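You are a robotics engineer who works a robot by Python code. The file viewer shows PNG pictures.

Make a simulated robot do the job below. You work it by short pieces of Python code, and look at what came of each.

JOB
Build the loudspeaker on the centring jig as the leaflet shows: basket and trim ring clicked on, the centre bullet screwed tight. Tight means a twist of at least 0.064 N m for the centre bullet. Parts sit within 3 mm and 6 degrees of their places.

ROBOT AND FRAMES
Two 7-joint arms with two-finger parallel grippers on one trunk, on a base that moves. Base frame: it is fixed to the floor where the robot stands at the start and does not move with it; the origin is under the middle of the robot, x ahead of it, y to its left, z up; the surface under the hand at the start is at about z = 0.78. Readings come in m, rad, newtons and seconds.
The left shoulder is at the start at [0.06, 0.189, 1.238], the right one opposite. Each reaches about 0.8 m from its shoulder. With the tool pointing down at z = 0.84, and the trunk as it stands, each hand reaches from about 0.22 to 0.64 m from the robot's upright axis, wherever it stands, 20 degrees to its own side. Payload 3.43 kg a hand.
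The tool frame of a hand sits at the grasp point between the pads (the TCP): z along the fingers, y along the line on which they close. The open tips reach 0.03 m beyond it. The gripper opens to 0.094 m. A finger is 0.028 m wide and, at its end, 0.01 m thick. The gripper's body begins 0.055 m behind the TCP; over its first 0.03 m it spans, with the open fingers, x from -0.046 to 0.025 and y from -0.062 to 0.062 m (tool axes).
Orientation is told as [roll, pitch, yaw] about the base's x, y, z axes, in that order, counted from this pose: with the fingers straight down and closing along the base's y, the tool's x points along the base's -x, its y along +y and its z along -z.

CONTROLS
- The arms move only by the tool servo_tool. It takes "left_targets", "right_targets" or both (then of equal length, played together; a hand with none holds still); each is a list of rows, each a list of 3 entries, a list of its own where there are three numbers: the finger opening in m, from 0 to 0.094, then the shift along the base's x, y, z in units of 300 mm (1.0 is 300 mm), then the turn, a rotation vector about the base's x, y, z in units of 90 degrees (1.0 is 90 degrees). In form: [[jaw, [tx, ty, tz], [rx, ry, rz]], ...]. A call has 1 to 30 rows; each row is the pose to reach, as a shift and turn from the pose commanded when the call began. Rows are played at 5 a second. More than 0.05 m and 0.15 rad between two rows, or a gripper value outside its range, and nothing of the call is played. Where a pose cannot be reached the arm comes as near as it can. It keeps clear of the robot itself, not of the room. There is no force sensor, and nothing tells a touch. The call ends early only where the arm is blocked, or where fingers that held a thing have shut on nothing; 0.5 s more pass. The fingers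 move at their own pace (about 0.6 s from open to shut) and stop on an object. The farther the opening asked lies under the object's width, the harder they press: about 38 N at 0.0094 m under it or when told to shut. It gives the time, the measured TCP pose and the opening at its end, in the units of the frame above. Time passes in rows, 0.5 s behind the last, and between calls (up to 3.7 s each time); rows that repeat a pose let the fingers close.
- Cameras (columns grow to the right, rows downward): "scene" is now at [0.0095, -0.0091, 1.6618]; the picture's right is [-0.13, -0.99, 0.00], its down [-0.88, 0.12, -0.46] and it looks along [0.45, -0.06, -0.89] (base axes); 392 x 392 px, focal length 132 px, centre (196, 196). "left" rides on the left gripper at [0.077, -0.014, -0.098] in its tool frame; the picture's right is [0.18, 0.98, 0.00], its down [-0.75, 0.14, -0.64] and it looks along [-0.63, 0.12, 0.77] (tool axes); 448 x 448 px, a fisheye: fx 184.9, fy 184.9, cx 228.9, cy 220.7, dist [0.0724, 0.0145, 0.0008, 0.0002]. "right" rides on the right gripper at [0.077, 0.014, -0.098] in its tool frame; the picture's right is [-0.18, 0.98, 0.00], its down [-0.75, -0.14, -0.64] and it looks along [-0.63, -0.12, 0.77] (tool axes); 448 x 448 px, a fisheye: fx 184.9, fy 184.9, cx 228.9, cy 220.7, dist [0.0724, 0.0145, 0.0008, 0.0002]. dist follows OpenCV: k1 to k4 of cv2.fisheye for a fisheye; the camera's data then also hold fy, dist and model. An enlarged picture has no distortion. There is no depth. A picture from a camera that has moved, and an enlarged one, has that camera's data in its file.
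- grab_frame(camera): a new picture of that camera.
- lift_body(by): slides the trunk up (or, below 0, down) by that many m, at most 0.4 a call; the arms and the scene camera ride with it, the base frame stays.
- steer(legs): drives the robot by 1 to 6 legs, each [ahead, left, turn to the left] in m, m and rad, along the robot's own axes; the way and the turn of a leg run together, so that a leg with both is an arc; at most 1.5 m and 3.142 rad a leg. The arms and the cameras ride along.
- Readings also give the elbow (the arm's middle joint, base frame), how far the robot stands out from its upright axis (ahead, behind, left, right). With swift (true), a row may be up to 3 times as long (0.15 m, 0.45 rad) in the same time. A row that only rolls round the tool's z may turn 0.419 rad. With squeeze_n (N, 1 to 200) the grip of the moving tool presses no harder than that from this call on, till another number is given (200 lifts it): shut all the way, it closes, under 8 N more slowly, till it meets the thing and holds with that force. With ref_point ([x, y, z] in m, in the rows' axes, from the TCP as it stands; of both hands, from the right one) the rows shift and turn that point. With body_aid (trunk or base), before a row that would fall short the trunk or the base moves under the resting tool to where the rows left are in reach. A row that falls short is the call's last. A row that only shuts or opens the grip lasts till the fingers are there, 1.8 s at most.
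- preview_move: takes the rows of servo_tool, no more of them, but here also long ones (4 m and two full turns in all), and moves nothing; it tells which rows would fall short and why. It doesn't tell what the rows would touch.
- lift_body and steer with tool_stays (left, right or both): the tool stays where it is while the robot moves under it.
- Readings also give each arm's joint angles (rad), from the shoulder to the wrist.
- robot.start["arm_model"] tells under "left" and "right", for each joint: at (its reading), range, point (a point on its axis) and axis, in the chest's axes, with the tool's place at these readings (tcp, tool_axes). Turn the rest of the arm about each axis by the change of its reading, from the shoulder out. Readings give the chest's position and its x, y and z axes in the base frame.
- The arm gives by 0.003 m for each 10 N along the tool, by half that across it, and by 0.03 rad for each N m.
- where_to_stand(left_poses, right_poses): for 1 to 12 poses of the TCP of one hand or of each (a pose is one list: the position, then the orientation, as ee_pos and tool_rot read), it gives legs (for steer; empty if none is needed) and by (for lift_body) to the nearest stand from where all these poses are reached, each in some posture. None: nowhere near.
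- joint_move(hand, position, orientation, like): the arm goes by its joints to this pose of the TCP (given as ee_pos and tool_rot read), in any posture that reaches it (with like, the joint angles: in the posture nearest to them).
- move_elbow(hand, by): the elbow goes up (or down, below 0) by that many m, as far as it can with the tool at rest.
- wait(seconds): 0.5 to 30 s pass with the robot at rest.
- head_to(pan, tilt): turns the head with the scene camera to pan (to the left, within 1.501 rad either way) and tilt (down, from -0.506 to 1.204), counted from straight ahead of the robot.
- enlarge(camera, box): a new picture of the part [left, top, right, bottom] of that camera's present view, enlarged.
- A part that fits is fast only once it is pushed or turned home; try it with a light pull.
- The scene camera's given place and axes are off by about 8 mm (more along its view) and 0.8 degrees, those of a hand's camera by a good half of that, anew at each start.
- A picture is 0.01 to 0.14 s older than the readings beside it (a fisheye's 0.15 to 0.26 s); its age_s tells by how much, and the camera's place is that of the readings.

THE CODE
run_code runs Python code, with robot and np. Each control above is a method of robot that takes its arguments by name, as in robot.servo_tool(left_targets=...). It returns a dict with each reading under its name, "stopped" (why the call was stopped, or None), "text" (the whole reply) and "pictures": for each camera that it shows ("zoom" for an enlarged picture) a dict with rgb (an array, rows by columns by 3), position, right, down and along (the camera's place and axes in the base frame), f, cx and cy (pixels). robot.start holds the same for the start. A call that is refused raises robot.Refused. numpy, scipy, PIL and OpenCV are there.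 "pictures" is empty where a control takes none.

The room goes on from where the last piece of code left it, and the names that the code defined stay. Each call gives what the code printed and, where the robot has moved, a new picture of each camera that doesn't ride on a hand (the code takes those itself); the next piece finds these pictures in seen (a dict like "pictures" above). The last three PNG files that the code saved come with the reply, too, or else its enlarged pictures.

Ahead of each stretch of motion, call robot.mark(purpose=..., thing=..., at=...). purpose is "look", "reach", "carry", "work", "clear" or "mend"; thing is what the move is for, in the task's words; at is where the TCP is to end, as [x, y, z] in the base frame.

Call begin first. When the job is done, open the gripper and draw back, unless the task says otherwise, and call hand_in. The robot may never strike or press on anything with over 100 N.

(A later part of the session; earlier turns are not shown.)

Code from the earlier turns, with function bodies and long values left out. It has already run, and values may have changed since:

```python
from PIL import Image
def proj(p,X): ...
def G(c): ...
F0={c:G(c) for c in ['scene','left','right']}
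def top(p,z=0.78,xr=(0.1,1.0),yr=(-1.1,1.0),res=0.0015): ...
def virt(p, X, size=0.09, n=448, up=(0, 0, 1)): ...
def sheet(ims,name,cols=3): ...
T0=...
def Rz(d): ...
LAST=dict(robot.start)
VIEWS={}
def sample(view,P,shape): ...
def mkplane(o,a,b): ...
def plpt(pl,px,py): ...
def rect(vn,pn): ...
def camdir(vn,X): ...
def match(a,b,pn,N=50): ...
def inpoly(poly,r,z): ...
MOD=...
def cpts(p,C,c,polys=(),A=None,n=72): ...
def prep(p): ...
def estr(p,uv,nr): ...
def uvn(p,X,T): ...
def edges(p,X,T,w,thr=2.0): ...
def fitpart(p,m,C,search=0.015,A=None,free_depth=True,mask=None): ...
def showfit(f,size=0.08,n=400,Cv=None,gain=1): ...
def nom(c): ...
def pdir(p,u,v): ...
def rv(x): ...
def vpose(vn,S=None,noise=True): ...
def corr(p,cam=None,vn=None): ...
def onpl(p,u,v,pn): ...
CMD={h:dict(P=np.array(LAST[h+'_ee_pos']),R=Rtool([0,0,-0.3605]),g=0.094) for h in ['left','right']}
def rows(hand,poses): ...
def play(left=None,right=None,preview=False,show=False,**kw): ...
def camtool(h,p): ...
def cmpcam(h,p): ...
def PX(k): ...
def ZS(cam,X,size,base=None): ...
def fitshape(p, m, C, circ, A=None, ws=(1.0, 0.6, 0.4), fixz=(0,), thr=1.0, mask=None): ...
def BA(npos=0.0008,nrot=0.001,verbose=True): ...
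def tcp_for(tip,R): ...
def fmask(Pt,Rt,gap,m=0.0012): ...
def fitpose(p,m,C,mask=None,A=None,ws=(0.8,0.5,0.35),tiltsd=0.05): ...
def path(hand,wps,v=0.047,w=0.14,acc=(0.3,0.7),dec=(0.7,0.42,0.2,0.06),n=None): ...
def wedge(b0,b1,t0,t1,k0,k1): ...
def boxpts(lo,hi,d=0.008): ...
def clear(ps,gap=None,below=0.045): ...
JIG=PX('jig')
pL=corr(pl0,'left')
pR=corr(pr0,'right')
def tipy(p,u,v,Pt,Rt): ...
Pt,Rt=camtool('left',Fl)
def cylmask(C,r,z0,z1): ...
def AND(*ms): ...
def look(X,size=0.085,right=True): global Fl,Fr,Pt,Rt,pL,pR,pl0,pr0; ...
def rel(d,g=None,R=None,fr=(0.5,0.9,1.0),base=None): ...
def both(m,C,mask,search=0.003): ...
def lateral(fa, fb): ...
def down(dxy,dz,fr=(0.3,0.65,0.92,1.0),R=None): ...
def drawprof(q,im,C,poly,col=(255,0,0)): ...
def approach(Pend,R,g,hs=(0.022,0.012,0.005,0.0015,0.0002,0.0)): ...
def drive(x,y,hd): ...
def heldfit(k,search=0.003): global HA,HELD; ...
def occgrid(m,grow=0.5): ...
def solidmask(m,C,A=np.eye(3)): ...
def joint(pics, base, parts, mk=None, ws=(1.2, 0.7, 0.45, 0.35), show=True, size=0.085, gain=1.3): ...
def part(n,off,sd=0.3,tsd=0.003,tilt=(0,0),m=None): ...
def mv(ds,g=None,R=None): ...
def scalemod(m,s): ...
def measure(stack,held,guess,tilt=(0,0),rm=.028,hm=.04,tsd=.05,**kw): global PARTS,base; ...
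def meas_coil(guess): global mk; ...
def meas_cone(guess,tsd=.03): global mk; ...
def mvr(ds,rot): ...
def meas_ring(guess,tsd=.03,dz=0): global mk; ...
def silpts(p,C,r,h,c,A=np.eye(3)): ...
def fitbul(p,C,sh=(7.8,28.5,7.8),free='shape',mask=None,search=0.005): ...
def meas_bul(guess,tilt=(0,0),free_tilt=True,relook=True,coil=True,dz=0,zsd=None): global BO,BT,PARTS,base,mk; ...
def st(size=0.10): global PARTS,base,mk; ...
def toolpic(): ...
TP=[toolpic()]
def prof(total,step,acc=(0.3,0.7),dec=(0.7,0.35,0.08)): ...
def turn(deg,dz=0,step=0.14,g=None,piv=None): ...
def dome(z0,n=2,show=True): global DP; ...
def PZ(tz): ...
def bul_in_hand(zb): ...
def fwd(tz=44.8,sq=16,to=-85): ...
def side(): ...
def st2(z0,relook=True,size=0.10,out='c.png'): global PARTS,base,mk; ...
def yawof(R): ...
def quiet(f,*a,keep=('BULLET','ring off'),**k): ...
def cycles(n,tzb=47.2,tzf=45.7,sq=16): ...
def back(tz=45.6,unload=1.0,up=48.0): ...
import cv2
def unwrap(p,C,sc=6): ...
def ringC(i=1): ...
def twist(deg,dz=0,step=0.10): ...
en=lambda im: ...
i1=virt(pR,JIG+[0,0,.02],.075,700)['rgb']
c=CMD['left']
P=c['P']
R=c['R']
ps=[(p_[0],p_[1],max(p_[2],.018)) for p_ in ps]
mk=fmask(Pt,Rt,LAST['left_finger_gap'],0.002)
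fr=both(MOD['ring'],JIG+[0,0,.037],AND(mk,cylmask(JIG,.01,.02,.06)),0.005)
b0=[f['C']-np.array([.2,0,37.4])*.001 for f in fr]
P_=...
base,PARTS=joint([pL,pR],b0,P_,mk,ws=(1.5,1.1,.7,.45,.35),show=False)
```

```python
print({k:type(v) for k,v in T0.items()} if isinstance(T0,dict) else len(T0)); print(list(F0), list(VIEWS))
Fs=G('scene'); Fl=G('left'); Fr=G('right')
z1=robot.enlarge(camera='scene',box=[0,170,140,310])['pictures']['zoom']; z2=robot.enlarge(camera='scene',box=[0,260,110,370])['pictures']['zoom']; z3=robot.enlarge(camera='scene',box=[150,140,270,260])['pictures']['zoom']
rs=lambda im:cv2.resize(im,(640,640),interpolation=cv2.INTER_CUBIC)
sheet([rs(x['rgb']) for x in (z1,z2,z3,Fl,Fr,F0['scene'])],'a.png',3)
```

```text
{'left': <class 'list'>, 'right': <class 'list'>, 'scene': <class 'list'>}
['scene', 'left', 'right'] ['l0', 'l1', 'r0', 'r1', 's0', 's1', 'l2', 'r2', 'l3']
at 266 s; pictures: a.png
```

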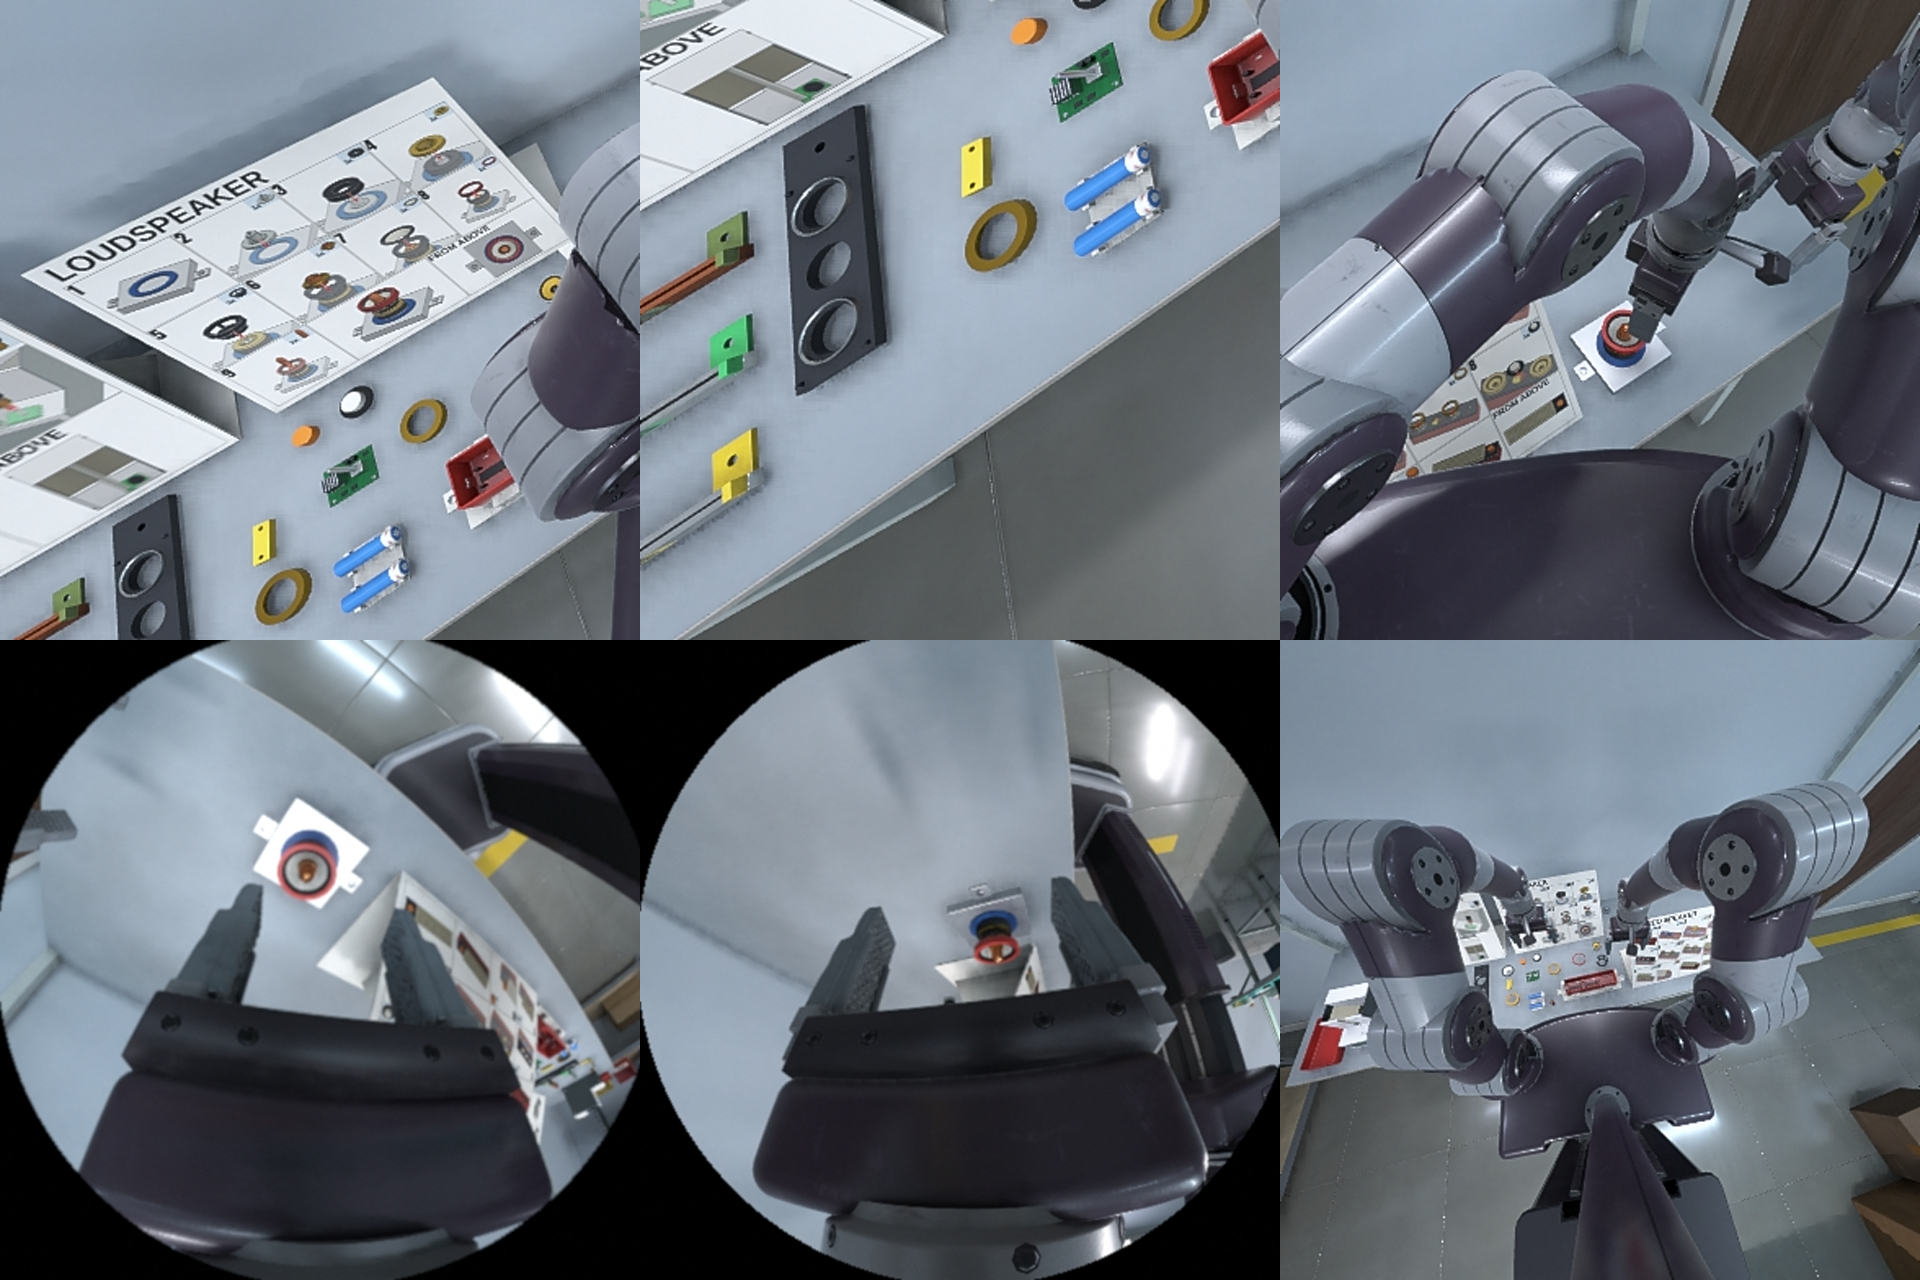

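```python
def mosaic(pics,z=0.785,xr=(0.3,0.7),yr=(-0.85,0.45),res=0.0007):
    xs=np.arange(xr[1],xr[0],-res); ys=np.arange(yr[1],yr[0],-res); Y,X=np.meshgrid(ys,xs); P=np.c_[X.ravel(),Y.ravel(),np.full(X.size,z)]
    out=np.zeros(X.shape+(3,),np.uint8)
    for p in pics:
        uv=proj(p,P); h,w=p['rgb'].shape[:2]; ok=((uv[:,0]>1)&(uv[:,0]<w-1)&(uv[:,1]>1)&(uv[:,1]<h-1)&((P-p['position'])@p['along']>0)).reshape(X.shape)
        out[ok]=top(p,z,xr,yr,res)[ok]
    return out
A=lambda p:{k:(np.array(v) if isinstance(v,list) else v) for k,v in p.items()}
z4=robot.enlarge(camera='scene',box=[40,235,125,320])['pictures']['zoom']
Image.fromarray(np.vstack([mosaic([A(F0['scene'])]+[A(t) for t in T0['scene']]),mosaic([A(x) for x in (Fs,z1,z2,z3,z4)])])).save('a.png')
```

```text
at 266 s; pictures: a.png
```

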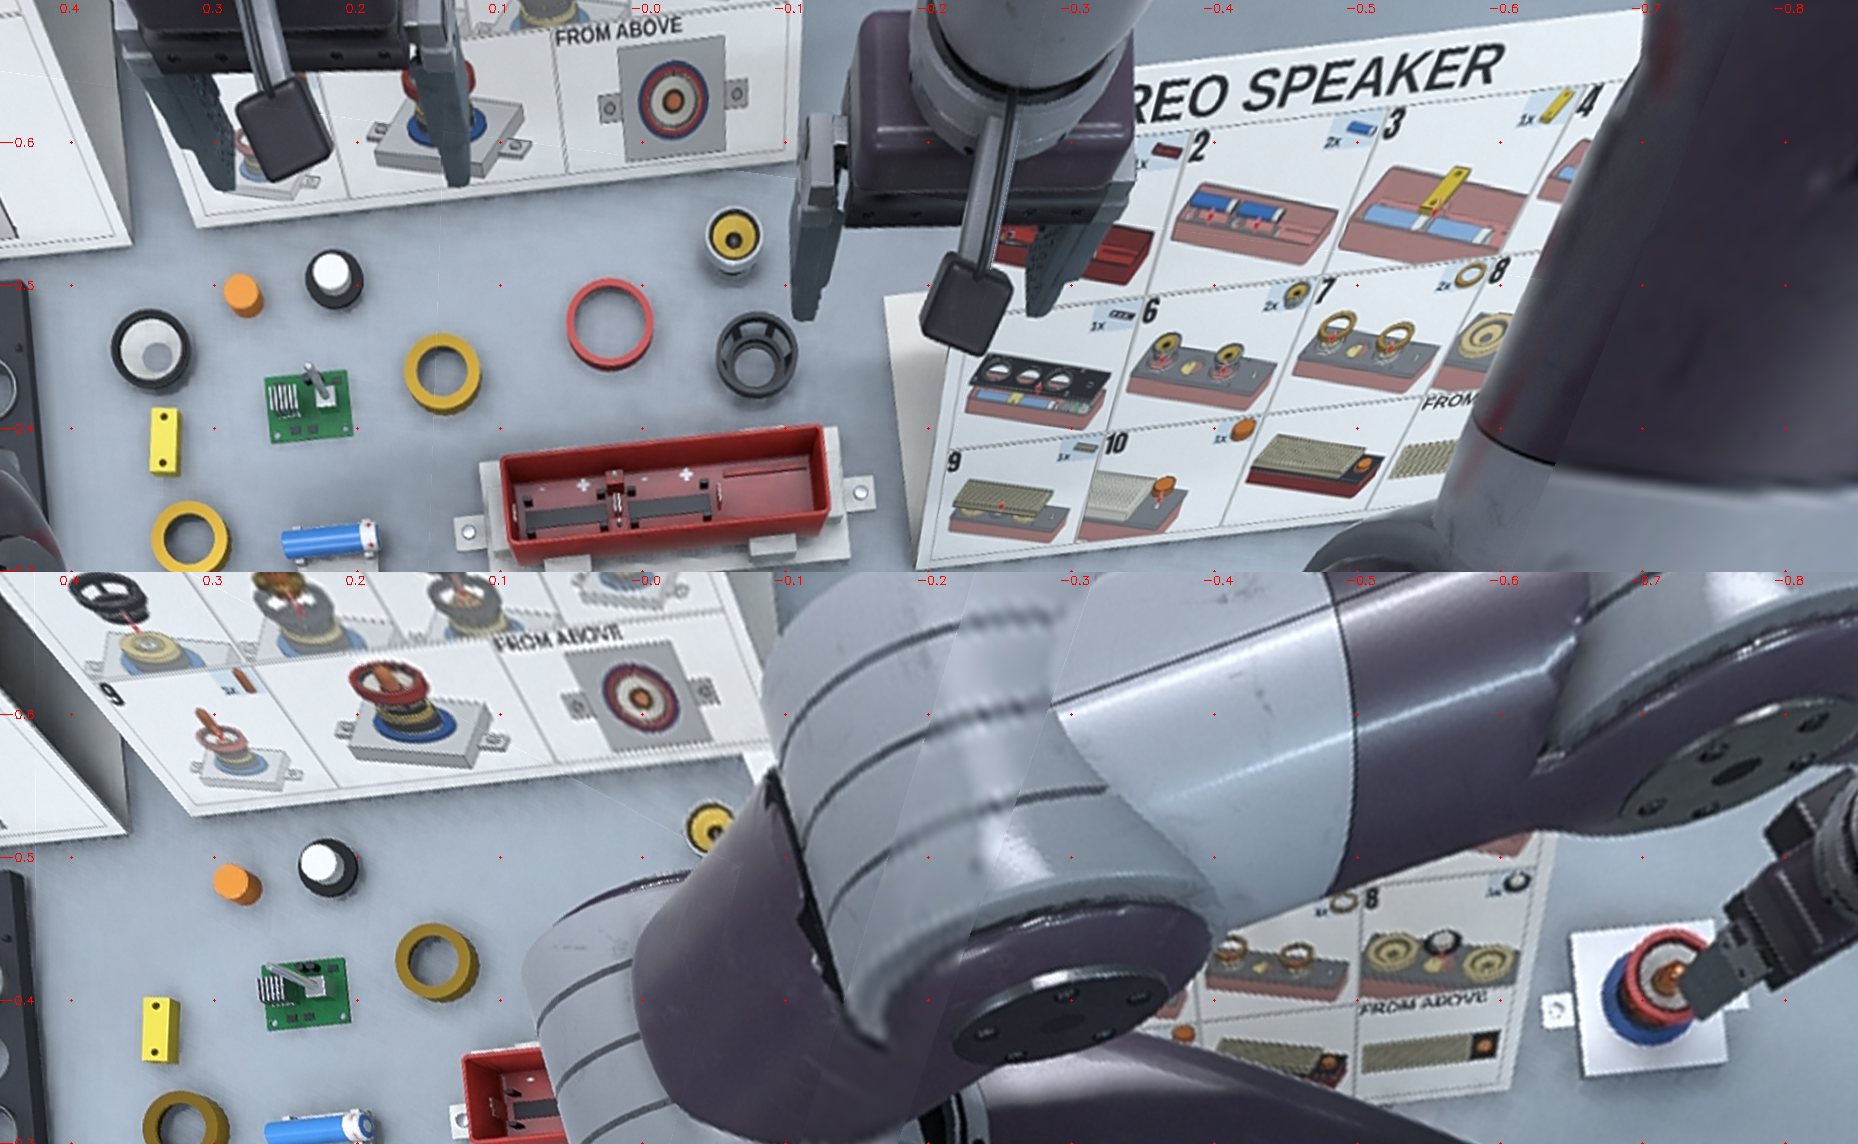

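Request:
hand_in()

```text
Handed in.
```

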